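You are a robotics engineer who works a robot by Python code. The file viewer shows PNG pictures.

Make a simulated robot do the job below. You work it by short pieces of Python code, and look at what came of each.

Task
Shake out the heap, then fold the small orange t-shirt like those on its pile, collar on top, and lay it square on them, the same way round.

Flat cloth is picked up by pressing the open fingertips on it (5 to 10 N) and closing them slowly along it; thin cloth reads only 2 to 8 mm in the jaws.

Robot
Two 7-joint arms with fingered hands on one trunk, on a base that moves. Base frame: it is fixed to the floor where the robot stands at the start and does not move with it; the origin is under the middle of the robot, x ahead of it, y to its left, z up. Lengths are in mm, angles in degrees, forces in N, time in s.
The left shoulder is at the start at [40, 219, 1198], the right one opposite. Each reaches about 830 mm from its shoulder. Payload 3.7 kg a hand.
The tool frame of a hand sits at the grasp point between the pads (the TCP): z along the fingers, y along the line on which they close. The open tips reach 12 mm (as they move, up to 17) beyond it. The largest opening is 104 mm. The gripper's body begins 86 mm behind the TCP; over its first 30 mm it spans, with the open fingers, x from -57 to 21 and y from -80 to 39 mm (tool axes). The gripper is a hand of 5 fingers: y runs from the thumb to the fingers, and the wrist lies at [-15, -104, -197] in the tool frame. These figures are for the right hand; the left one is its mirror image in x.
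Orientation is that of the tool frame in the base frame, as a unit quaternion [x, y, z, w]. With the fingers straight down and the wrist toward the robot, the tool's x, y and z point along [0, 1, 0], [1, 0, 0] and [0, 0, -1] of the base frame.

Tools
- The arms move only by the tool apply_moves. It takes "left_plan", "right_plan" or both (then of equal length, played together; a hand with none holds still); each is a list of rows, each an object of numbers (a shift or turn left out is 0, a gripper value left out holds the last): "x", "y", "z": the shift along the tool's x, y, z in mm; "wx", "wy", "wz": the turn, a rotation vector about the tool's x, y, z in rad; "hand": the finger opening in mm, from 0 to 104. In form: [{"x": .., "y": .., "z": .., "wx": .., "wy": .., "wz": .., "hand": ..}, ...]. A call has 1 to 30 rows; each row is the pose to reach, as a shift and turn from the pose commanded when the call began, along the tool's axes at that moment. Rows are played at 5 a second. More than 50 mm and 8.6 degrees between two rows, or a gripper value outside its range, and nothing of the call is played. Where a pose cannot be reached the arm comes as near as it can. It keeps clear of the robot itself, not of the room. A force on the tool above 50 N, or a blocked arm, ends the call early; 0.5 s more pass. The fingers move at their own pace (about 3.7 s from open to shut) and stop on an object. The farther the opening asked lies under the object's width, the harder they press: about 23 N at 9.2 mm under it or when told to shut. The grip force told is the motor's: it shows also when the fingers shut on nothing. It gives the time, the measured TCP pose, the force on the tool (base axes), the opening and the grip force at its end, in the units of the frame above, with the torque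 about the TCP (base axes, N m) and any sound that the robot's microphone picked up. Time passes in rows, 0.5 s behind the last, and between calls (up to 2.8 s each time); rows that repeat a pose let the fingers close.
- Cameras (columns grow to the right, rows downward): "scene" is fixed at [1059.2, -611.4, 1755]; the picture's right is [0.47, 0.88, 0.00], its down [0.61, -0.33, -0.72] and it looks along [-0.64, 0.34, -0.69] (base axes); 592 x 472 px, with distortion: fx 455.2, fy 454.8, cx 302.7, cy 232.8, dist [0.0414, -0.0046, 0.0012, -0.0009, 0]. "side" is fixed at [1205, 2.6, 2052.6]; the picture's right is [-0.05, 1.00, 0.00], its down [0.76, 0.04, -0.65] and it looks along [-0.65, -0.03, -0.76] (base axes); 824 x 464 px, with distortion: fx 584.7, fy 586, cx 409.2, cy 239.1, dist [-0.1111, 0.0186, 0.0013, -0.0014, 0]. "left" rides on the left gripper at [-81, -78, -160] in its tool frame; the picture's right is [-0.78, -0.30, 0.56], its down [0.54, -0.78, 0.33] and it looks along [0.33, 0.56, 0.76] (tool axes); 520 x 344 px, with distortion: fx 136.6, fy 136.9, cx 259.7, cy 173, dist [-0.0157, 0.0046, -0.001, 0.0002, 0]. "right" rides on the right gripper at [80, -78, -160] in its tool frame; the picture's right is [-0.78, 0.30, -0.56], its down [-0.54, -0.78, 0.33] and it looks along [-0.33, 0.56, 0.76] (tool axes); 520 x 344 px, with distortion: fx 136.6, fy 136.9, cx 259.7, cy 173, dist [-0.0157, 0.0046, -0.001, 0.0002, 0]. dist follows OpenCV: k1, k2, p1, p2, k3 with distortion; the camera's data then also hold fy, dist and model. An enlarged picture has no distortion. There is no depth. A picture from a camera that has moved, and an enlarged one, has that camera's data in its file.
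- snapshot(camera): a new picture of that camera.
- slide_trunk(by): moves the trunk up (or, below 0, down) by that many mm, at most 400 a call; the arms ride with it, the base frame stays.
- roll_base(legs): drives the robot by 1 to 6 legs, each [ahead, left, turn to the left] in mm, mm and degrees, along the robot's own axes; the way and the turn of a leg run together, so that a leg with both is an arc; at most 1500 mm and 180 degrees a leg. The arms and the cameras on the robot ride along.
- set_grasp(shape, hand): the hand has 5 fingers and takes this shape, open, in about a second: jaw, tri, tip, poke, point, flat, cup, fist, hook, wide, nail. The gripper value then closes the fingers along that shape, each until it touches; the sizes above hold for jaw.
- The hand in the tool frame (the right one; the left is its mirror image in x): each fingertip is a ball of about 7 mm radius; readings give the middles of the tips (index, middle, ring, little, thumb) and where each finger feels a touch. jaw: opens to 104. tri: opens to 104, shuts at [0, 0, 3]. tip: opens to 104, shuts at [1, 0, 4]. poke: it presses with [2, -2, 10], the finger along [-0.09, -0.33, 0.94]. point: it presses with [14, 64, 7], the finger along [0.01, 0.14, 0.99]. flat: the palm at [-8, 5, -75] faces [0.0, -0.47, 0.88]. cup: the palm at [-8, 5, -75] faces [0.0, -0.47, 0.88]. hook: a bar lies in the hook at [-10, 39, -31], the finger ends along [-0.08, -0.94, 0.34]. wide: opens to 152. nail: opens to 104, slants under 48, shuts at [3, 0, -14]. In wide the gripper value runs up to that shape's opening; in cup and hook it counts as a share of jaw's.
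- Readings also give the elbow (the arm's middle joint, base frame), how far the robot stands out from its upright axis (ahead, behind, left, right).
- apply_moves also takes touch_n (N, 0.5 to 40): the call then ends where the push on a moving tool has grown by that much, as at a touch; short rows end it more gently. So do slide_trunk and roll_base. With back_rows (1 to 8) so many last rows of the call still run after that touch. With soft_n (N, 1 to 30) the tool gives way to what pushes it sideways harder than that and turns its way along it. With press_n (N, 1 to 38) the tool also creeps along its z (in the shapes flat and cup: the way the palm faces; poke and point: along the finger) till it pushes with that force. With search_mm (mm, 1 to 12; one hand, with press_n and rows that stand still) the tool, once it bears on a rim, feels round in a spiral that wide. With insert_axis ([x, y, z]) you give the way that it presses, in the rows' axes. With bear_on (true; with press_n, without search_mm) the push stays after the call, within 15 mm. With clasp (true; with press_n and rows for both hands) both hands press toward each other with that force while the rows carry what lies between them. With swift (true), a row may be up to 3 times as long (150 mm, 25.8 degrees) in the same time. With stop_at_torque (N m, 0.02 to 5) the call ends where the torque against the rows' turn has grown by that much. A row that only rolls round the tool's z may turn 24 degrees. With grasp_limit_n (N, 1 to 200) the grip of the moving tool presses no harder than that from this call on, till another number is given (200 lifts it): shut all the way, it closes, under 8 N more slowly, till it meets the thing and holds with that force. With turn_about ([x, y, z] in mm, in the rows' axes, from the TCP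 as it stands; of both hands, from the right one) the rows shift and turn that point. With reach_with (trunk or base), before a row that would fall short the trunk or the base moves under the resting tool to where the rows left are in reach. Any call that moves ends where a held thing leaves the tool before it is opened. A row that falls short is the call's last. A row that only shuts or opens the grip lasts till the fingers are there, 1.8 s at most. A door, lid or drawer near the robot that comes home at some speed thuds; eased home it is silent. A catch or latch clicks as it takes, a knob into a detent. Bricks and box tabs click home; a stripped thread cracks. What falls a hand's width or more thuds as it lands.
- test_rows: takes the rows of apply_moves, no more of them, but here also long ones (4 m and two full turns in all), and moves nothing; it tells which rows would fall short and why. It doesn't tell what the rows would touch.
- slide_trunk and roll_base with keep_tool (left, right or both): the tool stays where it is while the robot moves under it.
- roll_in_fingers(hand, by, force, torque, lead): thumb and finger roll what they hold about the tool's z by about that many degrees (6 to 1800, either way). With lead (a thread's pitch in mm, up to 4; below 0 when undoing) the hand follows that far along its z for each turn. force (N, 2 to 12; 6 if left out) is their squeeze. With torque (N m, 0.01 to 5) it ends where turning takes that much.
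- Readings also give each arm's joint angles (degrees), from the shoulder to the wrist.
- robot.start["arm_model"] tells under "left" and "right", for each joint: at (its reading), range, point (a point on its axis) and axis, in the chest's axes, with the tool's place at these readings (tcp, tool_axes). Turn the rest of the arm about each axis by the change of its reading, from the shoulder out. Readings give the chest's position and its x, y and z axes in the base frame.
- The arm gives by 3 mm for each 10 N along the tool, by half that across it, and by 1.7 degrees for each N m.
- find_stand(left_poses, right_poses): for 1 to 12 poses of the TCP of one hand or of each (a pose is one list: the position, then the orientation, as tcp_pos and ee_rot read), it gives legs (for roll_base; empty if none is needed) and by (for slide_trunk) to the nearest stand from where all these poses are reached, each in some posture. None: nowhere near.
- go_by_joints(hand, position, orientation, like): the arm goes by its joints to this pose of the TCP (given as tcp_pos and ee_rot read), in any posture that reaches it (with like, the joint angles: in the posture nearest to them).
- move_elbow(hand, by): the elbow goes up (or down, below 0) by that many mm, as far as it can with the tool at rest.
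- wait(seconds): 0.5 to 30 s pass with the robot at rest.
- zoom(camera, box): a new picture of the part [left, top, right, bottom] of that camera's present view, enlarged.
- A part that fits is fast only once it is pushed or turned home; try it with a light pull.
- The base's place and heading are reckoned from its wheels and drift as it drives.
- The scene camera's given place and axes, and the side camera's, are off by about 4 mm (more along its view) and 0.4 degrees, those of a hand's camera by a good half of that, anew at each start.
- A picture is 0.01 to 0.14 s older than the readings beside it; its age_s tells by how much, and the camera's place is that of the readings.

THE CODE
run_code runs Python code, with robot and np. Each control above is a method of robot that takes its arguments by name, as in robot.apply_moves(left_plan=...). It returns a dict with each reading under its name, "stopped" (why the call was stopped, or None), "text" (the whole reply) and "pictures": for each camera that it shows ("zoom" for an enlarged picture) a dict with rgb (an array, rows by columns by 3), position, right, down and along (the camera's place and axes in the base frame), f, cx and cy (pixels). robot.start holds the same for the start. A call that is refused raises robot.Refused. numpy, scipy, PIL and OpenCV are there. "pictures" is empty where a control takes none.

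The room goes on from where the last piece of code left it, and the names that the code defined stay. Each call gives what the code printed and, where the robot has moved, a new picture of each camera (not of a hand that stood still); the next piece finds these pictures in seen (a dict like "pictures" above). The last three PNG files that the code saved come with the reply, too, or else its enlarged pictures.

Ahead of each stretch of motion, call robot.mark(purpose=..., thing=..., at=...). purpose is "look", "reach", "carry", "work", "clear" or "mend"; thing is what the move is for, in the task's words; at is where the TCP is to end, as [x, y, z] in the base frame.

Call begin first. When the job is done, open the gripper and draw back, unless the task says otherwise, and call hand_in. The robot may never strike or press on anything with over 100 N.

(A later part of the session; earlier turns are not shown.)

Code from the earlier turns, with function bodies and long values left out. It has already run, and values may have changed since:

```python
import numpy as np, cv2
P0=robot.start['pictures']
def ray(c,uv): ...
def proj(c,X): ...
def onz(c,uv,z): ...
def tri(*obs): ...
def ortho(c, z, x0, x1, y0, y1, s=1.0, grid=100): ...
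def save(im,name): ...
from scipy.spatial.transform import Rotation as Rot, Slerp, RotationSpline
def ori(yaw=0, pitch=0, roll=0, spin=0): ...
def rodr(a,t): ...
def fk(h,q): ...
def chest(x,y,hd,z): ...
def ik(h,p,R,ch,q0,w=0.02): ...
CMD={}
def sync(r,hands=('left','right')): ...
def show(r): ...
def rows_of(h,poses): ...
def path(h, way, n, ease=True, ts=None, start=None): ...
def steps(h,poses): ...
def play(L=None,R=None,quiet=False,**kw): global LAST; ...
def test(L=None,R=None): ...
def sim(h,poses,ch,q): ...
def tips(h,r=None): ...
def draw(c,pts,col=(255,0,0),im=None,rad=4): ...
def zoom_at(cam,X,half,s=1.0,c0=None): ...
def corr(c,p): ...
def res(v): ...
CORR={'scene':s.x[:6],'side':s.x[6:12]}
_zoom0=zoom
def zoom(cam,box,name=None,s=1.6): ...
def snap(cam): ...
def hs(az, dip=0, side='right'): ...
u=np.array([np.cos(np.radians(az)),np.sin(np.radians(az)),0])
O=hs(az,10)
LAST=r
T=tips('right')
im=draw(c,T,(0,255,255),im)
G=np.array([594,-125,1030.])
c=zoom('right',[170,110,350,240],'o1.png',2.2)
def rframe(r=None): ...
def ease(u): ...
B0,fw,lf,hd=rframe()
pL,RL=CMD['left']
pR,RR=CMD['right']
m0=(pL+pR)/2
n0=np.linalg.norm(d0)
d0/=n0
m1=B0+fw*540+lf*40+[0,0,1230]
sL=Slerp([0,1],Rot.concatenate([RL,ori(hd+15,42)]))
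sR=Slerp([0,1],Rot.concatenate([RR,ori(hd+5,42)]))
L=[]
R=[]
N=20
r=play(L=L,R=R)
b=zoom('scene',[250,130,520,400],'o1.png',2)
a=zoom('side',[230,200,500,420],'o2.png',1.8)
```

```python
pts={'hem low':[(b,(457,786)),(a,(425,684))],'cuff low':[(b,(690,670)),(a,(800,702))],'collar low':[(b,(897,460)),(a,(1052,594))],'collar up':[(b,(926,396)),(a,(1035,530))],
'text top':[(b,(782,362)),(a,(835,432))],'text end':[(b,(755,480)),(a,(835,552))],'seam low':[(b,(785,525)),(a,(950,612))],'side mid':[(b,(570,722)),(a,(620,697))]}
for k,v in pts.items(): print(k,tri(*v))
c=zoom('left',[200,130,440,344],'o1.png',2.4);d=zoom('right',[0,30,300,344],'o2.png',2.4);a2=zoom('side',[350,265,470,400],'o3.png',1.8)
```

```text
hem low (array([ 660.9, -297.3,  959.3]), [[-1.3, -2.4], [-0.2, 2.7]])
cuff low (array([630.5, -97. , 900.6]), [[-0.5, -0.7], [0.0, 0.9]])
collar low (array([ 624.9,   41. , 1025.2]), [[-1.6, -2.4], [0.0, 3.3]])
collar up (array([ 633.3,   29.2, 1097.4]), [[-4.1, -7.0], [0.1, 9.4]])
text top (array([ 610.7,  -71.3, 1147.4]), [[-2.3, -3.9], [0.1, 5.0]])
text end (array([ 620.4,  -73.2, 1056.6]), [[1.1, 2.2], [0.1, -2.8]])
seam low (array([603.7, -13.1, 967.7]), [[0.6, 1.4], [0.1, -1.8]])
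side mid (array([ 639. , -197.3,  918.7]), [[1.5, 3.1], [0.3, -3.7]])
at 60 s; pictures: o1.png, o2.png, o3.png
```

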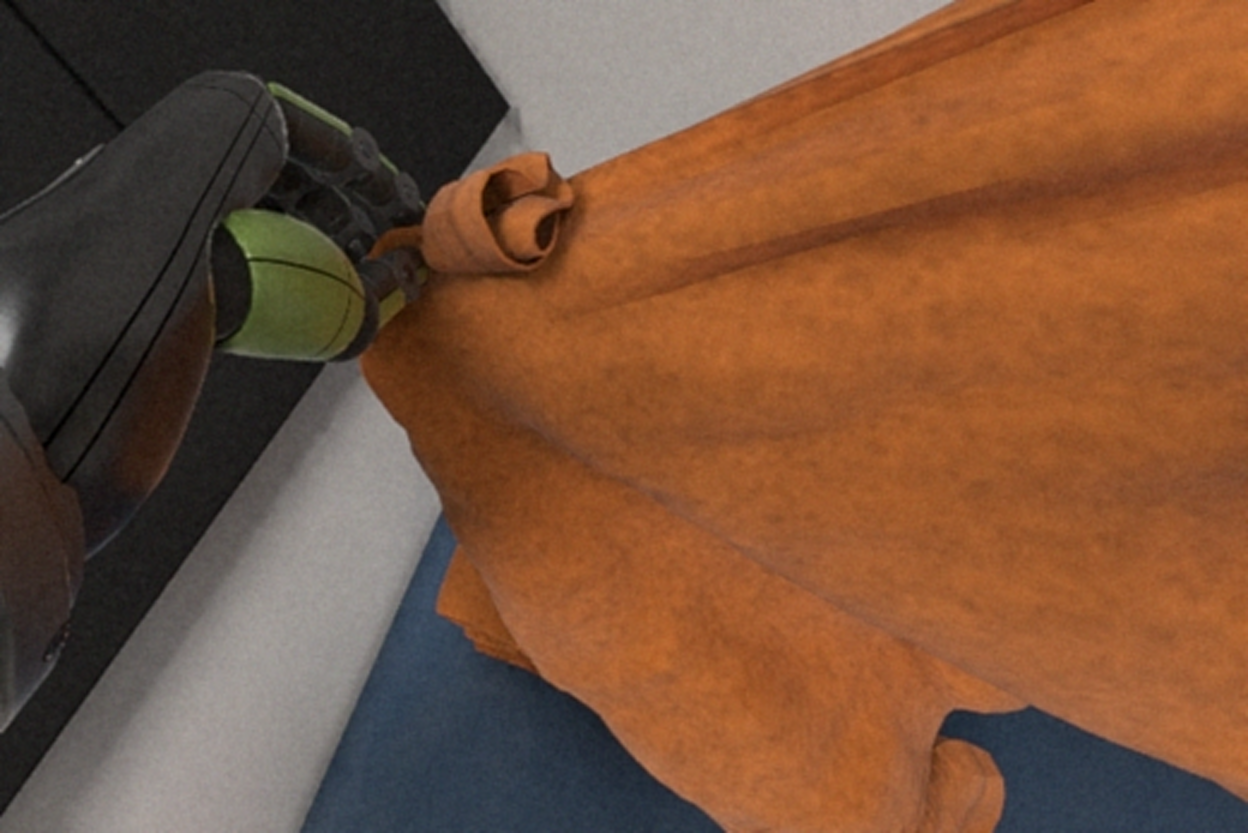

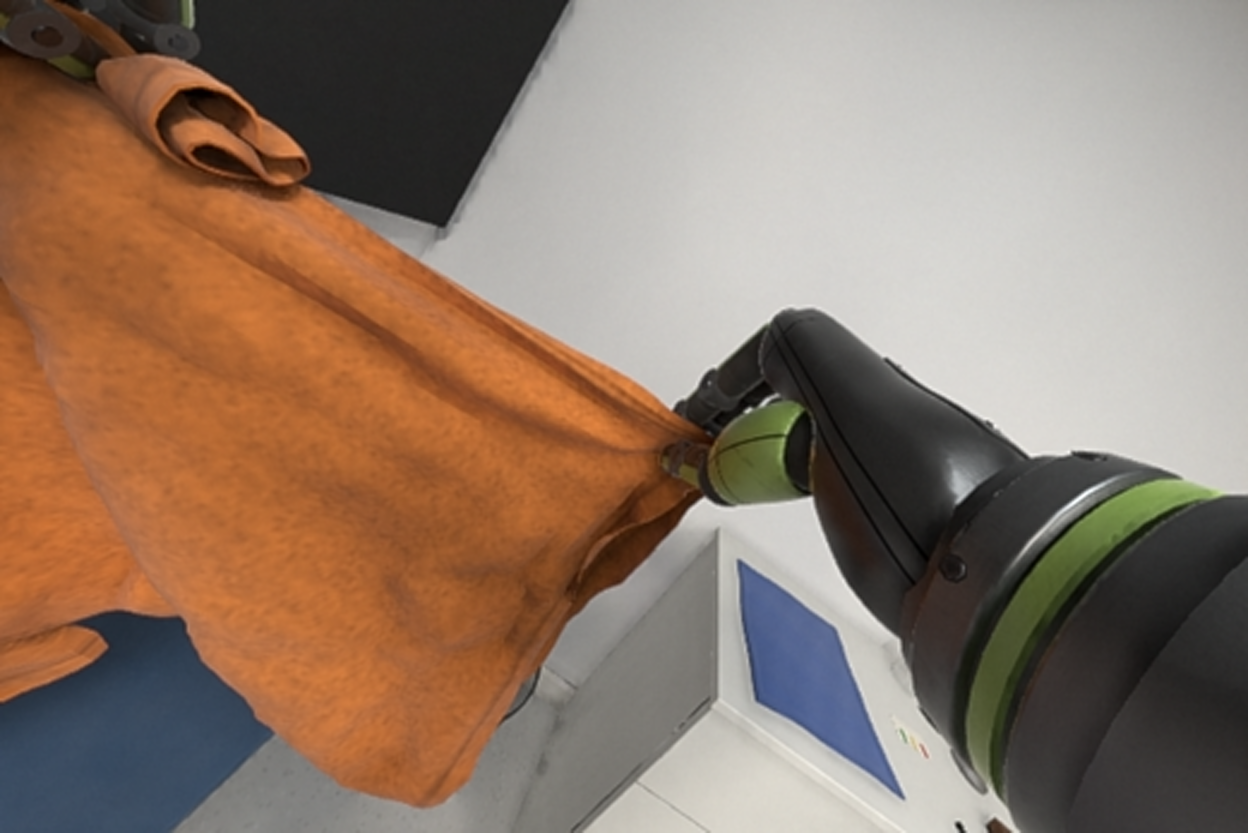

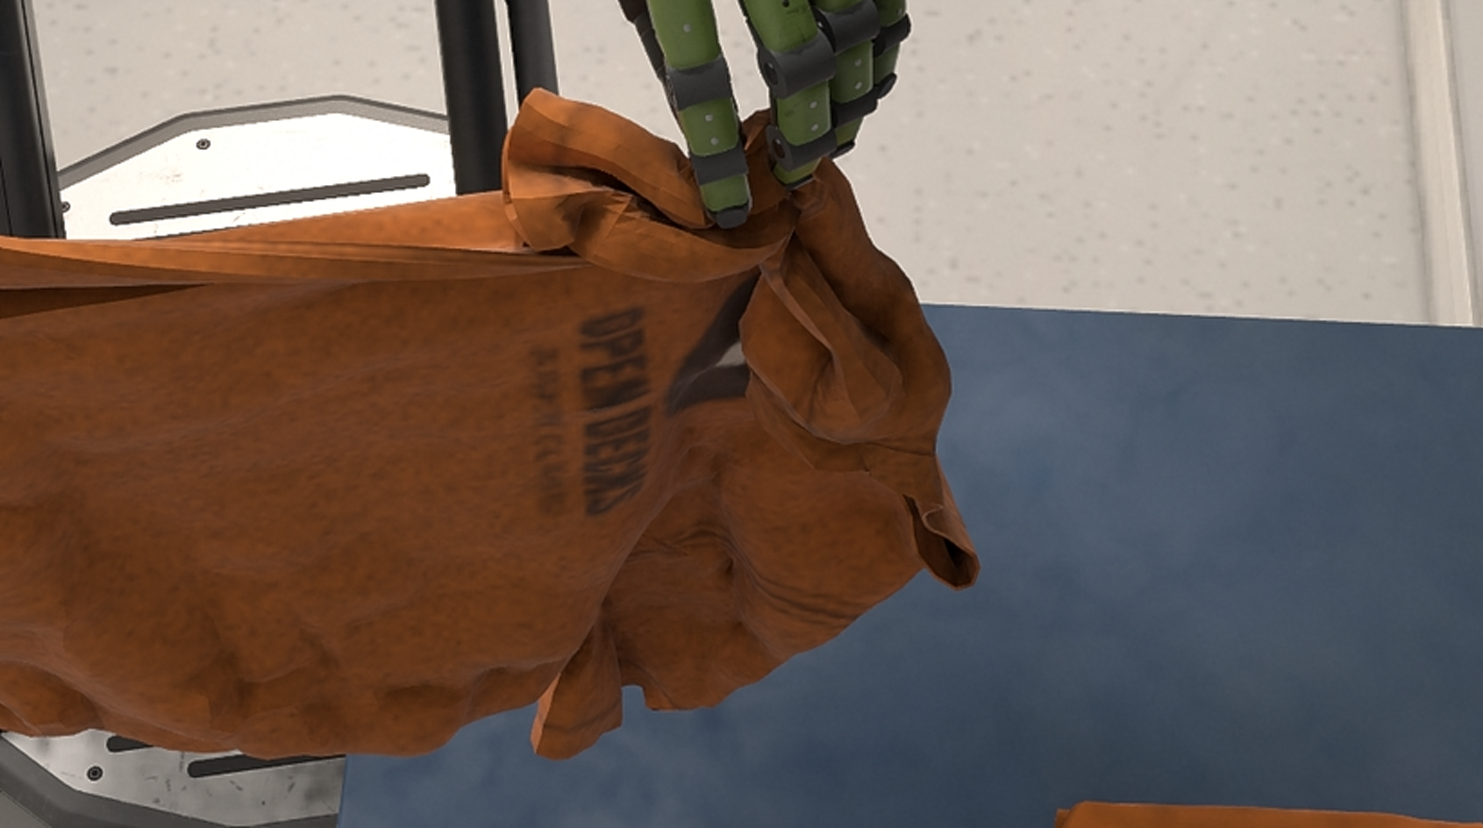

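```python
pL,RL=CMD['left'];pR,RR=CMD['right']
pL=pL-lf*5;pR=pR+lf*5
robot.mark(purpose='work',thing='shake out the small orange t-shirt',at=[float(v) for v in pR+[0,0,-30]])
offs=[(0,0),(10,15),(10,15),(-20,-55),(-20,-55),(15,10),(15,10),(-20,-55),(-20,-55),(0,-30),(0,-30),(0,-30)]
L=[(pL+fw*a_+[0,0,z_],RL,0) for a_,z_ in offs];R=[(pR+fw*a_+[0,0,z_],RR,0) for a_,z_ in offs]
r=play(L=L,R=R,swift=True)
def legs_to(targets,start=None):
    x,y,h=start or LAST['robot x, y, heading'];out=[]
    for X,Y,H in targets:
        th=np.radians(H-h);m=np.radians(h)+th/2;k=np.sinc(th/2/np.pi)
        d=np.array([X-x,Y-y]);out.append([float((d[0]*np.cos(m)+d[1]*np.sin(m))/k),float((-d[0]*np.sin(m)+d[1]*np.cos(m))/k),float(H-h)]);x,y,h=X,Y,H
    return out
if not r['stopped']:
    robot.mark(purpose='carry',thing='small orange t-shirt: to the free strip of the table',at=[705,-215,1200])
    lg=legs_to([(380,-590,50),(612,-755,90)]);print(lg)
    r=robot.roll_base(legs=lg);LAST=r;sync(r);show(r)
    a=zoom('side',[170,280,470,464],'o1.png',1.6)
```

```text
t 62.9 stopped None base [119.9, -324.9, 11.6] chest z 1197.6 out [560.0, 320.0, 480.0, 470.0]
  left [613.7, -50.1, 1199.3] F [-0.3, -0.9, -0.7] w 1.3 g 23.2 q [85.6, 39.5, -67.9, 126.1, 15.7, -105.0, 74.8] elb [328.9, 132.9, 1186.1]
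  right [665.9, -302.7, 1199.8] F [1.3, 1.3, -0.4] w 0.0 g 22.7 q [88.7, 38.7, -71.4, 125.6, 22.1, -86.2, 73.8] elb [493.9, -658.9, 1199.0]
   ["left joints allow a turn about the tool's z of: [250.0, -80.0]", "right joints allow a turn about the tool's z of: [90.0, -240.0]"]
[[89.33551938427756, -367.73652239514286, 38.4], [-77.26006211660861, -280.09559103049025, 40.0]]
t 67.9 stopped None base [615.6, -765.4, 89.5] chest z 1197.4 out [560.0, 320.0, 480.0, 480.0]
  left [448.4, -225.4, 1199.5] F [1.3, -0.7, -0.4] w 1.3 g 22.9 q [85.6, 39.5, -67.9, 126.1, 15.7, -104.9, 74.8] elb [209.0, -465.0, 1186.1]
  right [706.6, -227.2, 1199.8] F [-1.4, 1.4, -0.1] w 0.0 g 23.0 q [88.7, 38.7, -71.4, 125.6, 22.0, -86.2, 73.8] elb [1018.1, -470.1, 1199.1]
at 68 s; pictures: scene, right, left, side, o1.png
```

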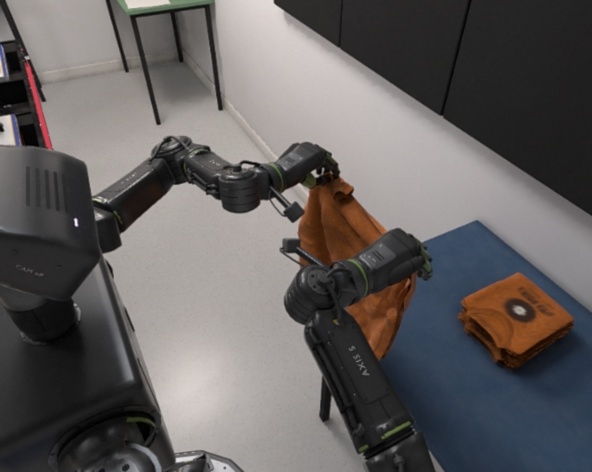

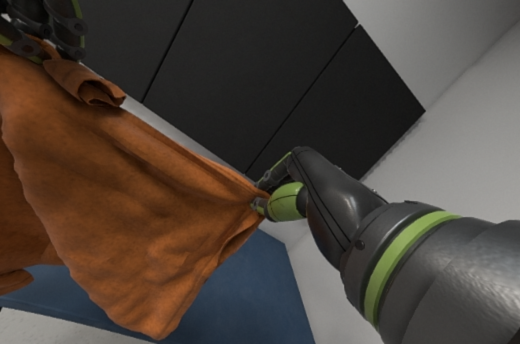

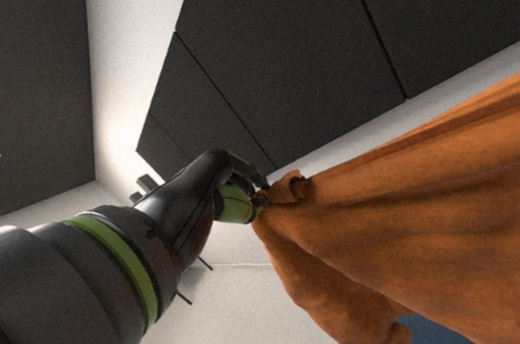

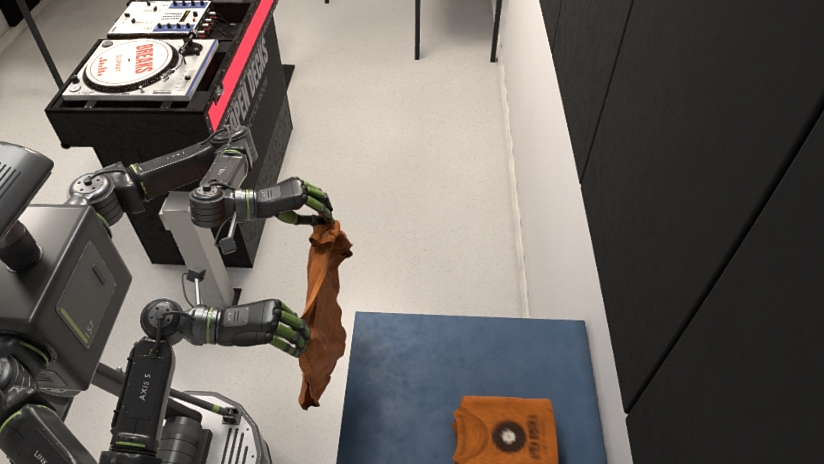

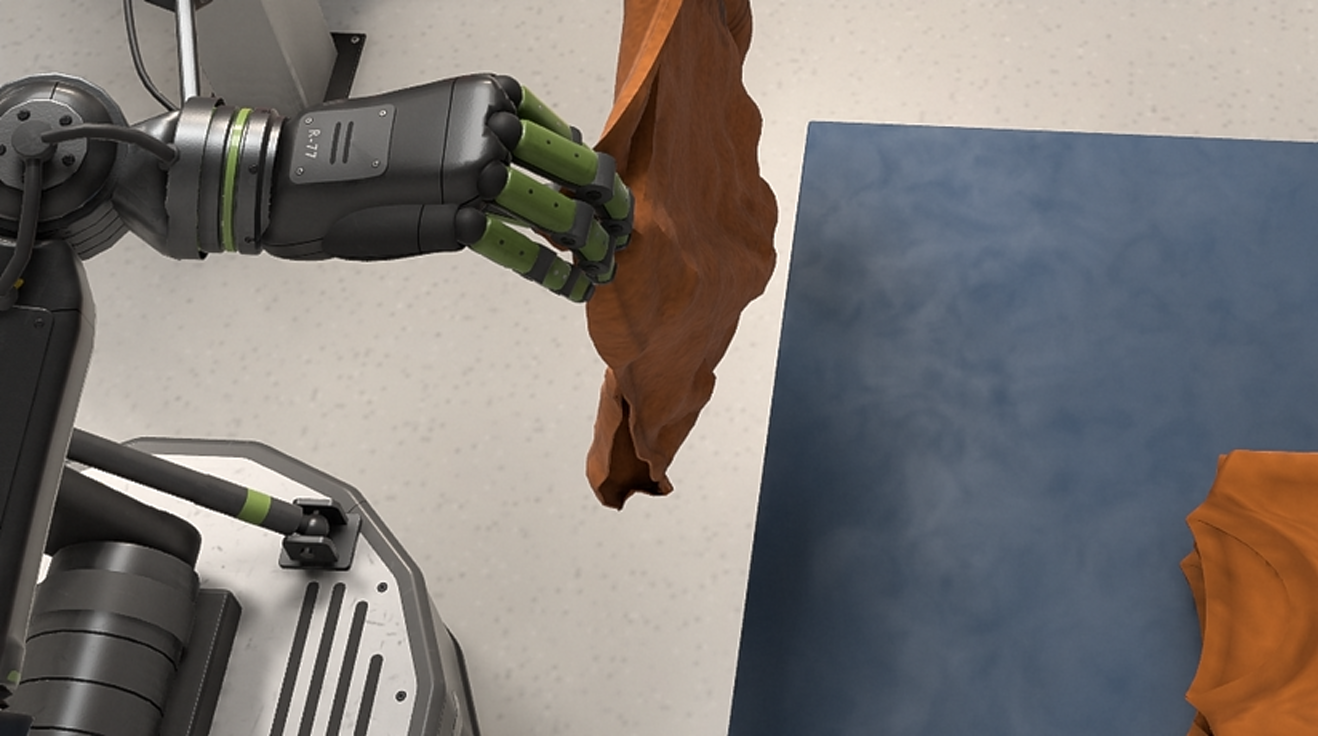

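```python
SC=corr(P0['scene'],CORR['scene']);SD=corr(P0['side'],CORR['side'])
TR=tips('right');TL=tips('left');print(TR.round(1),TL.round(1))
k1=zoom_at('scene',TR.mean(0),50,1.3,SC);k2=zoom_at('side',TR.mean(0),69,1.3,SD)
k3=zoom_at('scene',TL.mean(0),50,1.3,SC);k4=zoom_at('side',TL.mean(0),69,1.3,SD)
save(np.hstack([draw(k1,TR),draw(k3,TL)]),'o1.png');save(np.hstack([draw(k2,TR)[:,200:900],draw(k4,TL)[:,200:900]]),'o2.png')
```

```text
[[ 699.  -222.7 1198.5]
 [ 715.8 -221.9 1199.1]
 [ 734.  -223.8 1199.6]
 [ 749.6 -230.4 1210.8]
 [ 707.5 -230.9 1193.9]] [[ 454.9 -211.6 1204.5]
 [ 435.1 -220.7 1200.7]
 [ 420.5 -230.  1201.9]
 [ 407.7 -240.7 1212.2]
 [ 449.4 -225.  1198.6]]
at 70 s; pictures: o1.png, o2.png
```

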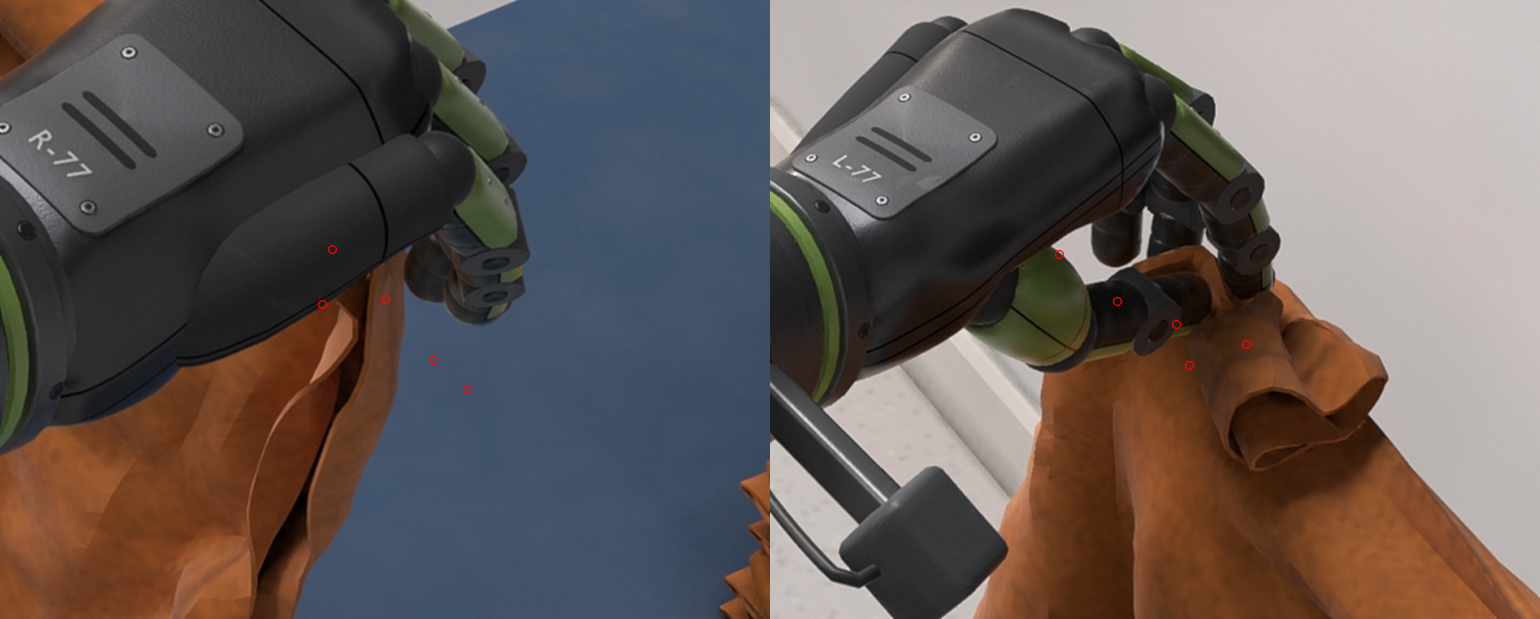

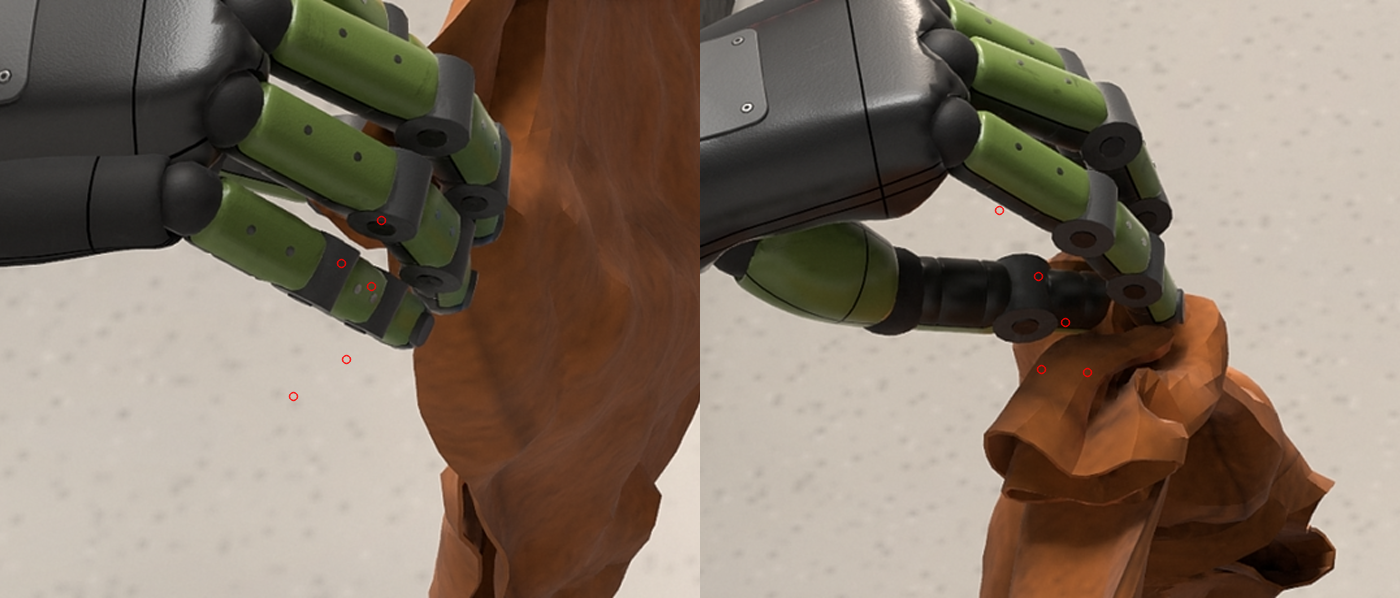

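```python
m=[(TR[3],tri((k1,(475,298)),(k2,(605,323)))),(TL[0],tri((k3,(477,272)),(k4,(660,303)))),(TL[4],tri((k3,(420,300)),(k4,(588,297))))]
for p,(X,e) in m: print(p.round(1),X,(X-p).round(1),e)
ODO={'th':0.0,'t':np.zeros(3)}
def Rodo(): return Rot.from_euler('z',ODO['th'],degrees=True)
def toW(p): return Rodo().apply(np.array(p,float))+ODO['t']
def toO(p): return Rodo().inv().apply(np.array(p,float)-ODO['t'])
def fix(r):
    r=dict(r);r['raw']=dict(r)
    for h in ('left','right'):
        r[h+'_tcp_pos']=toW(r[h+'_tcp_pos']).round(1).tolist();r[h+'_elbow']=toW(r[h+'_elbow']).round().tolist()
        r[h+'_ee_rot']=(Rodo()*Rot.from_quat(r[h+'_ee_rot'])).as_quat().tolist()
    x,y,hd=r['robot x, y, heading'];p=toW([x,y,0]);r['robot x, y, heading']=[round(float(p[0]),1),round(float(p[1]),1),round(hd+ODO['th'],2)]
    return r
def camW(cam,c):
    if cam in CORR: return corr(c,CORR[cam])
    c=dict(c);c['position']=toW(c['position'])
    for k in ('right','down','along'): c[k]=Rodo().apply(np.array(c[k]))
    return c
def zoom(cam,box,name=None,s=1.6): return camW(cam,_zoom0(cam,box,name,s))
def snap(cam): return camW(cam,robot.snapshot(camera=cam)['pictures'][cam])
def setodo(dth,dt,about):
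    # extra correction in W: turn by dth about the point, then shift by dt
    global LAST
    Rz=Rot.from_euler('z',dth,degrees=True);about=np.array(about,float);dt=np.array(dt,float)
    ODO['t']=Rz.apply(ODO['t']-about)+about+dt;ODO['th']+=dth
    for h in CMD: CMD[h]=(Rz.apply(CMD[h][0]-about)+about+dt,Rz*CMD[h][1])
    LAST=fix(LAST.get('raw',LAST))
def play(L=None,R=None,quiet=False,**kw):
    global LAST
    a={}
    if L: a['left_plan']=rows_of('left',L)
    if R: a['right_plan']=rows_of('right',R)
    r=fix(robot.apply_moves(**a,**kw));LAST=r
    for h,pl in (('left',L),('right',R)):
        if not pl: continue
        err=np.linalg.norm(np.array(r[h+'_tcp_pos'])-pl[-1][0])
        if r['stopped'] or 'press_n' in kw or err>6:
            sync(r,(h,))
            if err>6: print('  ',h,'off plan by',round(err,1))
        else: CMD[h]=(np.array(pl[-1][0],float),pl[-1][1])
    if not quiet: show(r)
    return r
def did(r):
    global LAST
    LAST=fix(r);sync(LAST);show(LAST);return LAST
def mark(purpose,thing,at): robot.mark(purpose=purpose,thing=thing,at=[round(float(v),1) for v in toO(at)])
```

```text
[ 749.6 -230.4 1210.8] [ 728.9 -210.8 1206.9] [-20.7  19.6  -3.9] [[-0.5, -0.4], [0.1, 0.5]]
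[ 454.9 -211.6 1204.5] [ 431.  -196.6 1205.8] [-23.9  15.    1.3] [[1.0, 2.4], [-0.2, -2.6]]
[ 449.4 -225.  1198.6] [ 431.2 -214.9 1204.9] [-18.2  10.1   6.3] [[-1.8, -3.0], [0.6, 3.6]]
at 70 s; pictures: none, as the robot has not moved
```

```python
setodo(1.0,(-21,16,0),(600,-220,0));show(LAST)
mark('work','spread the small orange t-shirt on the table, back up',[787,110,870])
L=path('left',[((490,-250,1120),ori(90+20,38),0),((526,-250,915),ori(90+35,25),0)],13)
R=path('right',[((750,-250,1120),ori(90+6,38),0),((787,-250,915),ori(90+8,25),0)],13)
test(L=L,R=R)
r=play(L=L,R=R)
if not r['stopped']:
    x,y,h=LAST['robot x, y, heading']
    r=did(robot.roll_base(legs=legs_to([(x,y+225,90)])))
a=zoom('side',[280,280,560,464],'o1.png',1.7)
```

```text
t 67.9 stopped None base [604.1, -749.0, 90.5] chest z 1197.4 out [560.0, 320.0, 480.0, 480.0]
  left [427.5, -212.0, 1199.5] F [1.3, -0.7, -0.4] w 1.3 g 22.9 q [85.6, 39.5, -67.9, 126.1, 15.7, -104.9, 74.8] elb [192.0, -456.0, 1186.0]
  right [685.7, -209.3, 1199.8] F [-1.4, 1.4, -0.1] w 0.0 g 23.0 q [88.7, 38.7, -71.4, 125.6, 22.0, -86.2, 73.8] elb [1001.0, -447.0, 1199.0]
steps L (np.float64(29.6), np.float64(2.9))
steps R (np.float64(29.8), np.float64(2.0))
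every row is in reach
left fingertips at the last pose, as now bent (base frame): [[546.0, -249.0, 916.0], [531.0, -265.0, 915.0], [521.0, -279.0, 917.0], [510.0, -290.0, 928.0], [546.0, -265.0, 914.0]]
right fingertips at the last pose, as now bent (base frame): [[799.0, -265.0, 913.0], [816.0, -263.0, 913.0], [833.0, -265.0, 914.0], [848.0, -267.0, 927.0], [808.0, -274.0, 909.0]]
t 73.6 stopped None base [604.2, -749.0, 90.5] chest z 1197.1 out [540.0, 320.0, 310.0, 550.0]
  left [525.1, -249.9, 914.6] F [0.8, -0.7, -0.3] w 1.3 g 23.0 q [87.8, 8.7, -115.8, 103.3, 36.9, -109.5, 134.0] elb [348.0, -395.0, 1177.0]
  right [785.7, -249.1, 915.5] F [-1.6, 1.1, -0.2] w 0.0 g 23.0 q [57.3, 59.7, -83.8, 125.1, 1.3, -58.6, 83.1] elb [1082.0, -555.0, 1104.0]
   ["left joints allow a turn about the tool's z of: [110.0, -40.0]", "right joints allow a turn about the tool's z of: [70.0, -60.0]"]
t 76.1 stopped None base [601.4, -525.6, 89.6] chest z 1197.2 out [540.0, 320.0, 310.0, 550.0]
  left [530.7, -25.0, 915.0] F [1.1, -0.8, -0.1] w 1.3 g 23.3 q [87.9, 8.8, -115.8, 103.5, 37.0, -109.6, 134.0] elb [352.0, -168.0, 1177.0]
  right [791.5, -27.6, 915.5] F [-1.4, 0.8, -0.3] w 0.0 g 23.0 q [57.3, 59.7, -83.8, 125.1, 1.3, -58.7, 83.0] elb [1083.0, -338.0, 1104.0]
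at 76 s; pictures: scene, right, left, side, o1.png
```

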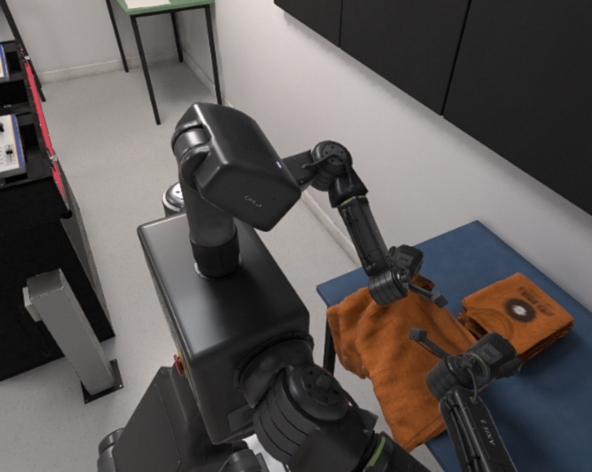

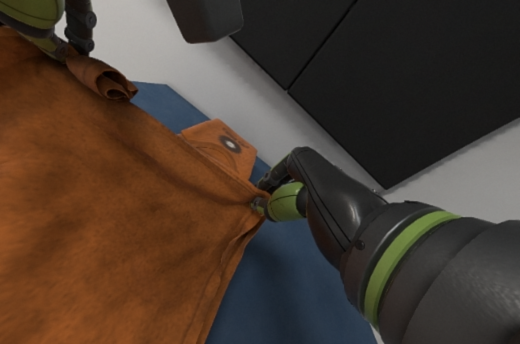

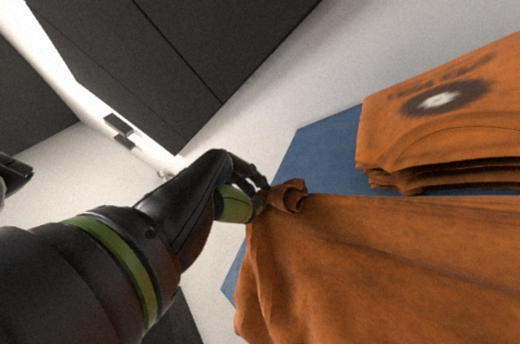

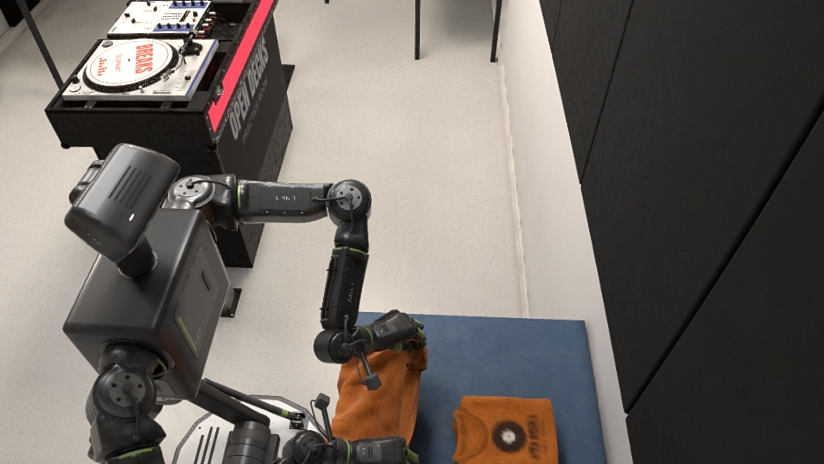

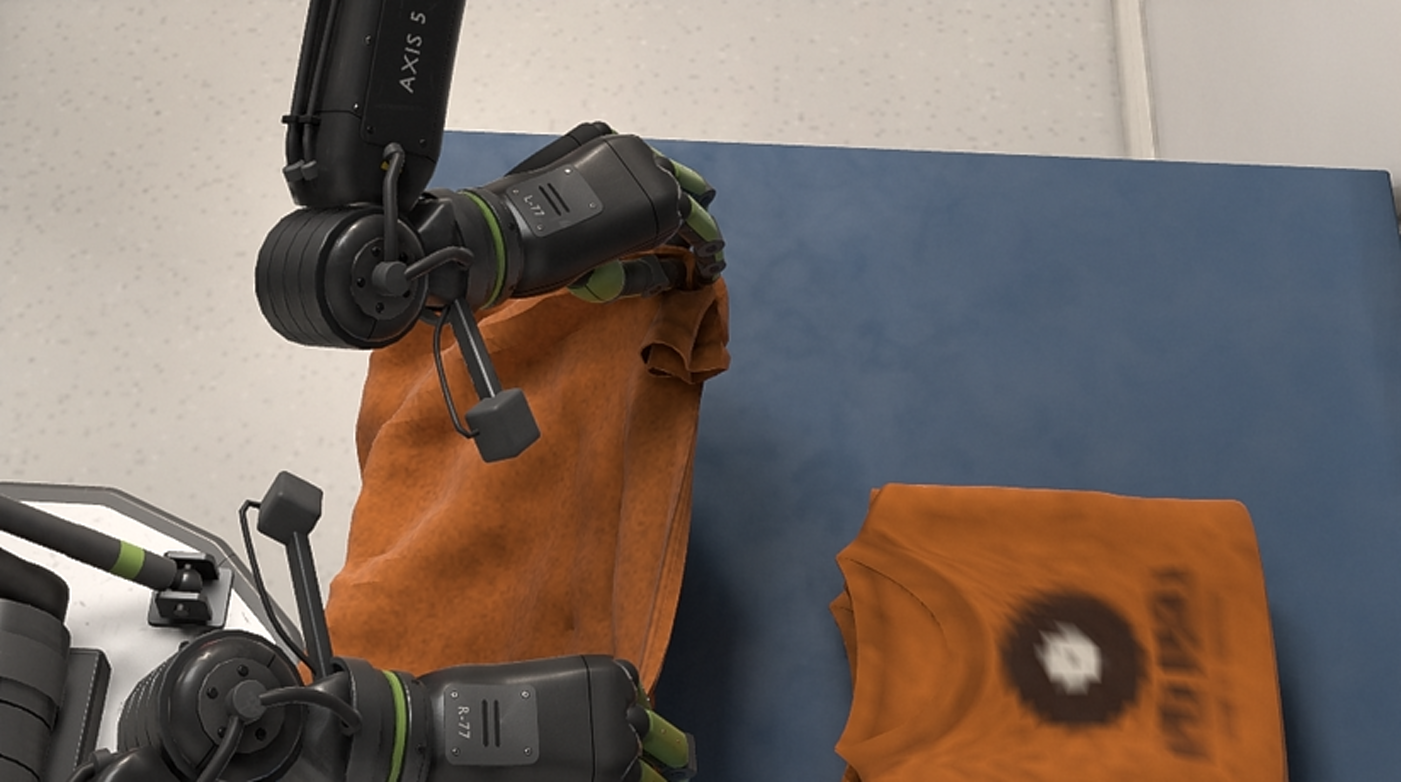

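```python
L=path('left',[((531,45,893),ori(90+42,20),0),((533,112,845),ori(90+48,12),0)],10)
R=path('right',[((791,45,900),ori(90+8,20),0),((790,108,872),ori(90+8,12),0)],10)
test(L=L,R=R)
r=play(L=L,R=R)
a=zoom('side',[280,280,560,464],'o1.png',1.7);b=zoom('scene',[300,230,560,472],'o2.png',2)
```

```text
steps L (np.float64(19.3), np.float64(2.4))
steps R (np.float64(17.9), np.float64(2.0))
every row is in reach
left fingertips at the last pose, as now bent (base frame): [[558.0, 112.0, 843.0], [546.0, 93.0, 843.0], [539.0, 78.0, 846.0], [529.0, 67.0, 858.0], [561.0, 97.0, 845.0]]
right fingertips at the last pose, as now bent (base frame): [[809.0, 91.0, 869.0], [826.0, 93.0, 869.0], [843.0, 91.0, 871.0], [858.0, 92.0, 884.0], [818.0, 82.0, 867.0]]
t 79.4 stopped None base [601.4, -525.7, 89.6] chest z 1197.2 out [680.0, 320.0, 270.0, 480.0]
  left [533.8, 111.6, 844.8] F [1.1, -0.6, 0.6] w 1.3 g 22.4 q [76.6, -3.3, -105.8, 47.8, 41.9, -85.2, 112.5] elb [421.0, -179.0, 1119.0]
  right [789.8, 108.3, 872.6] F [-1.5, 0.2, -0.1] w 0.0 g 23.1 q [70.4, 40.7, -88.4, 85.2, 33.8, -43.4, 59.6] elb [1012.0, -249.0, 1113.0]
   ["left joints allow a turn about the tool's z of: [90.0, -20.0]", "right joints allow a turn about the tool's z of: [120.0, -20.0]"]
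at 80 s; pictures: scene, right, left, side, o1.png, o2.png
```

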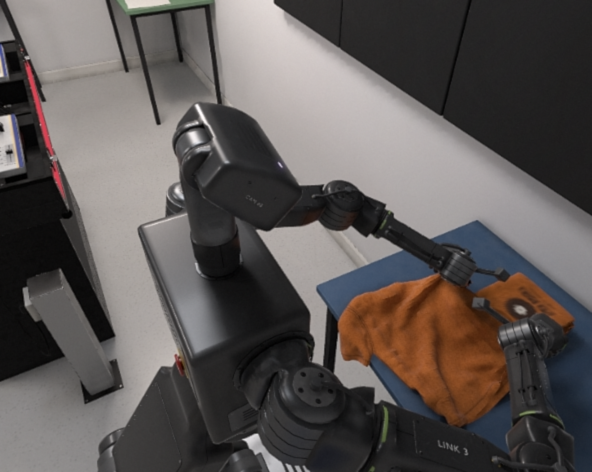

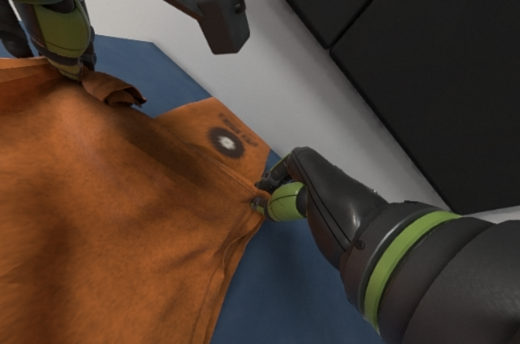

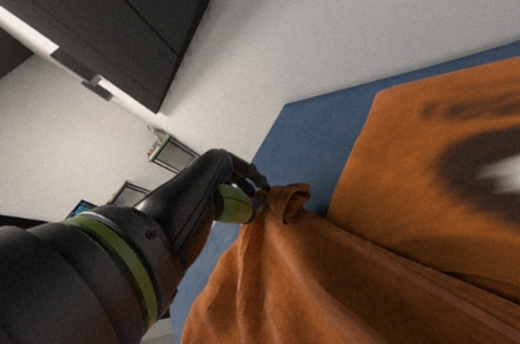

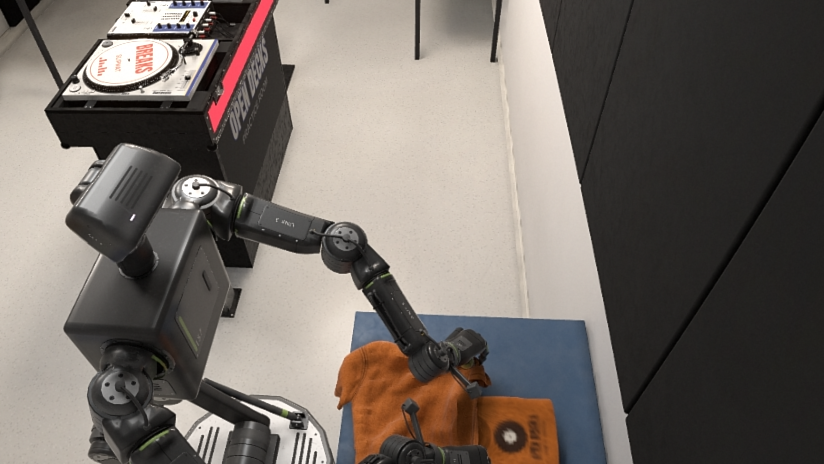

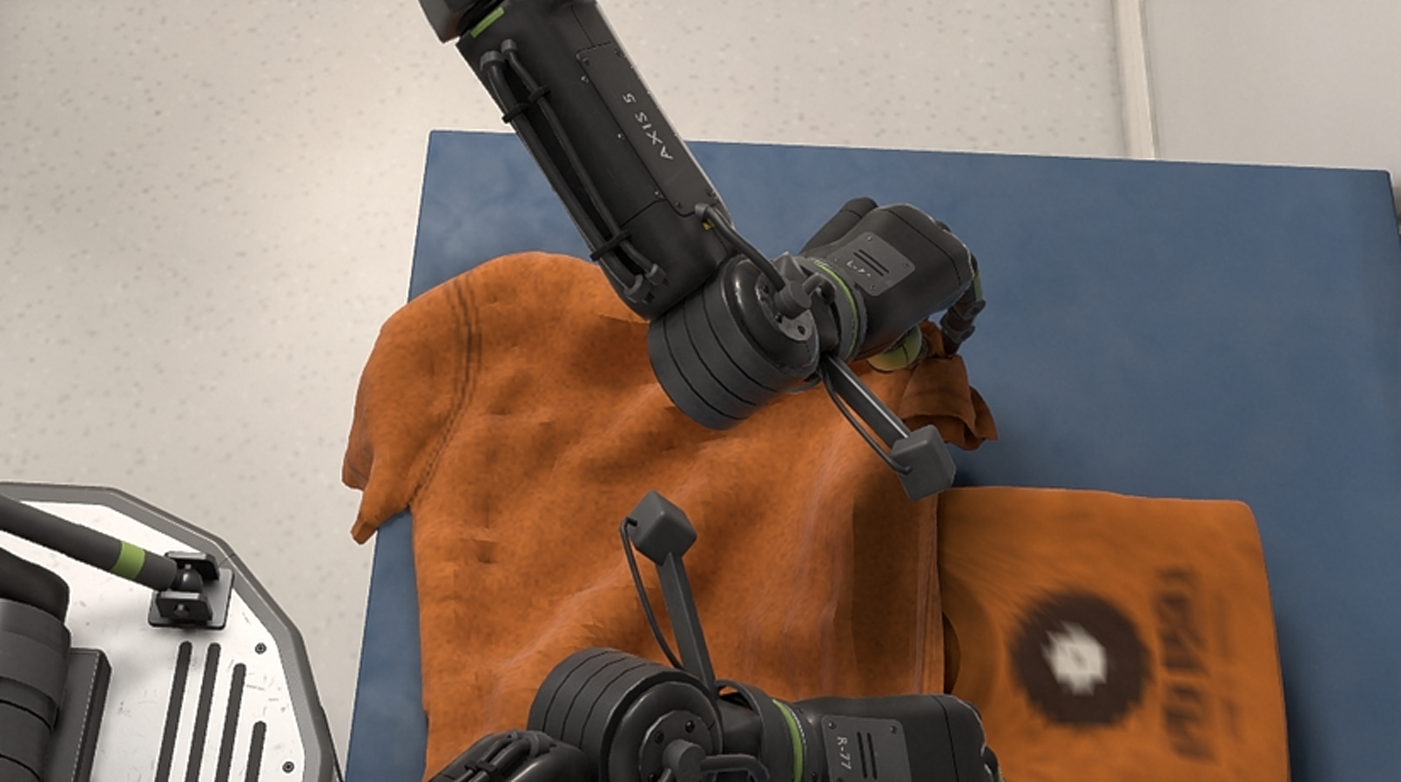

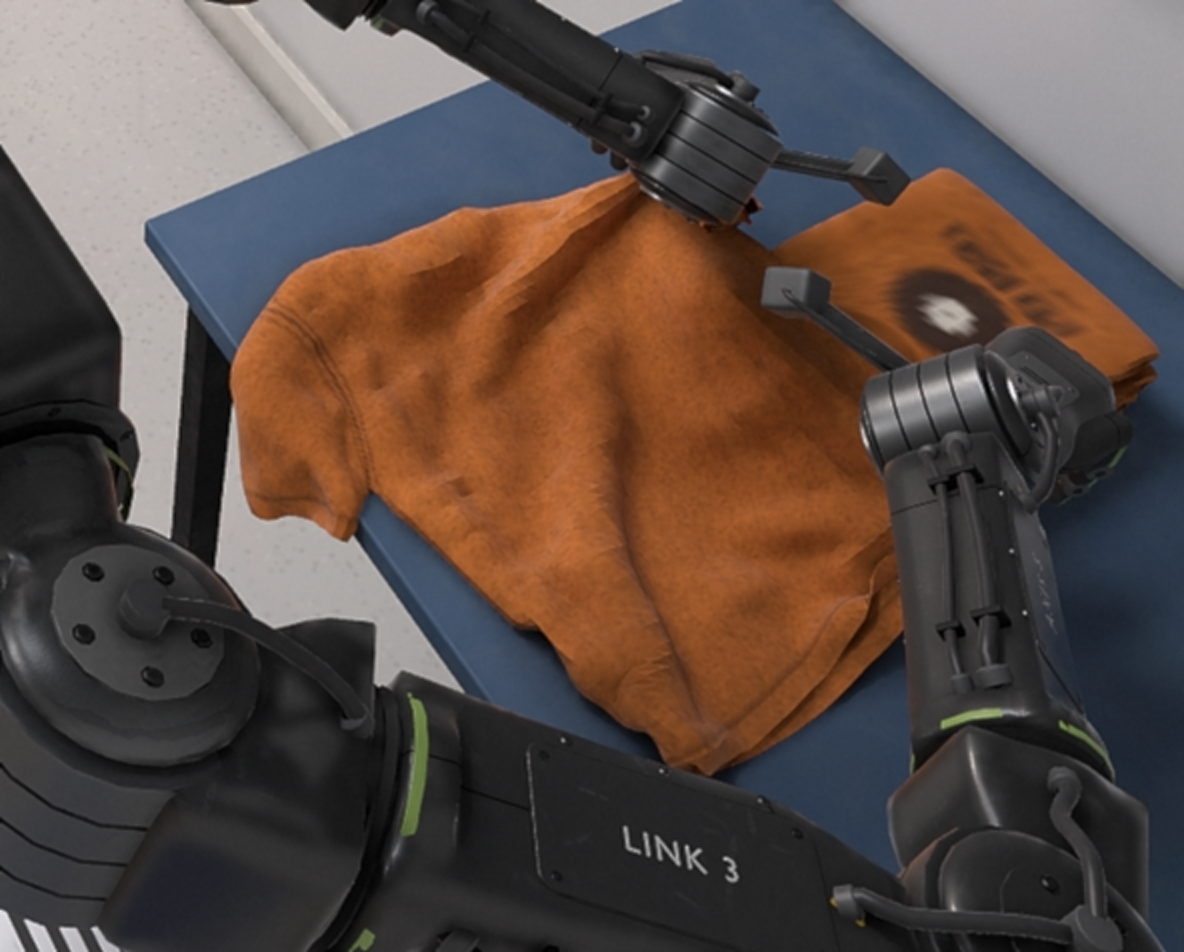

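```python
save(np.hstack([ortho(cc,790,330,900,-260,260,1.45,50) for cc in (a,b)]),'o1.png')
b2=zoom('scene',[330,262,470,372],'o2.png',2);c=zoom('left',[150,170,330,344],'o3.png',2)
```

```text
at 80 s; pictures: o1.png, o2.png, o3.png
```

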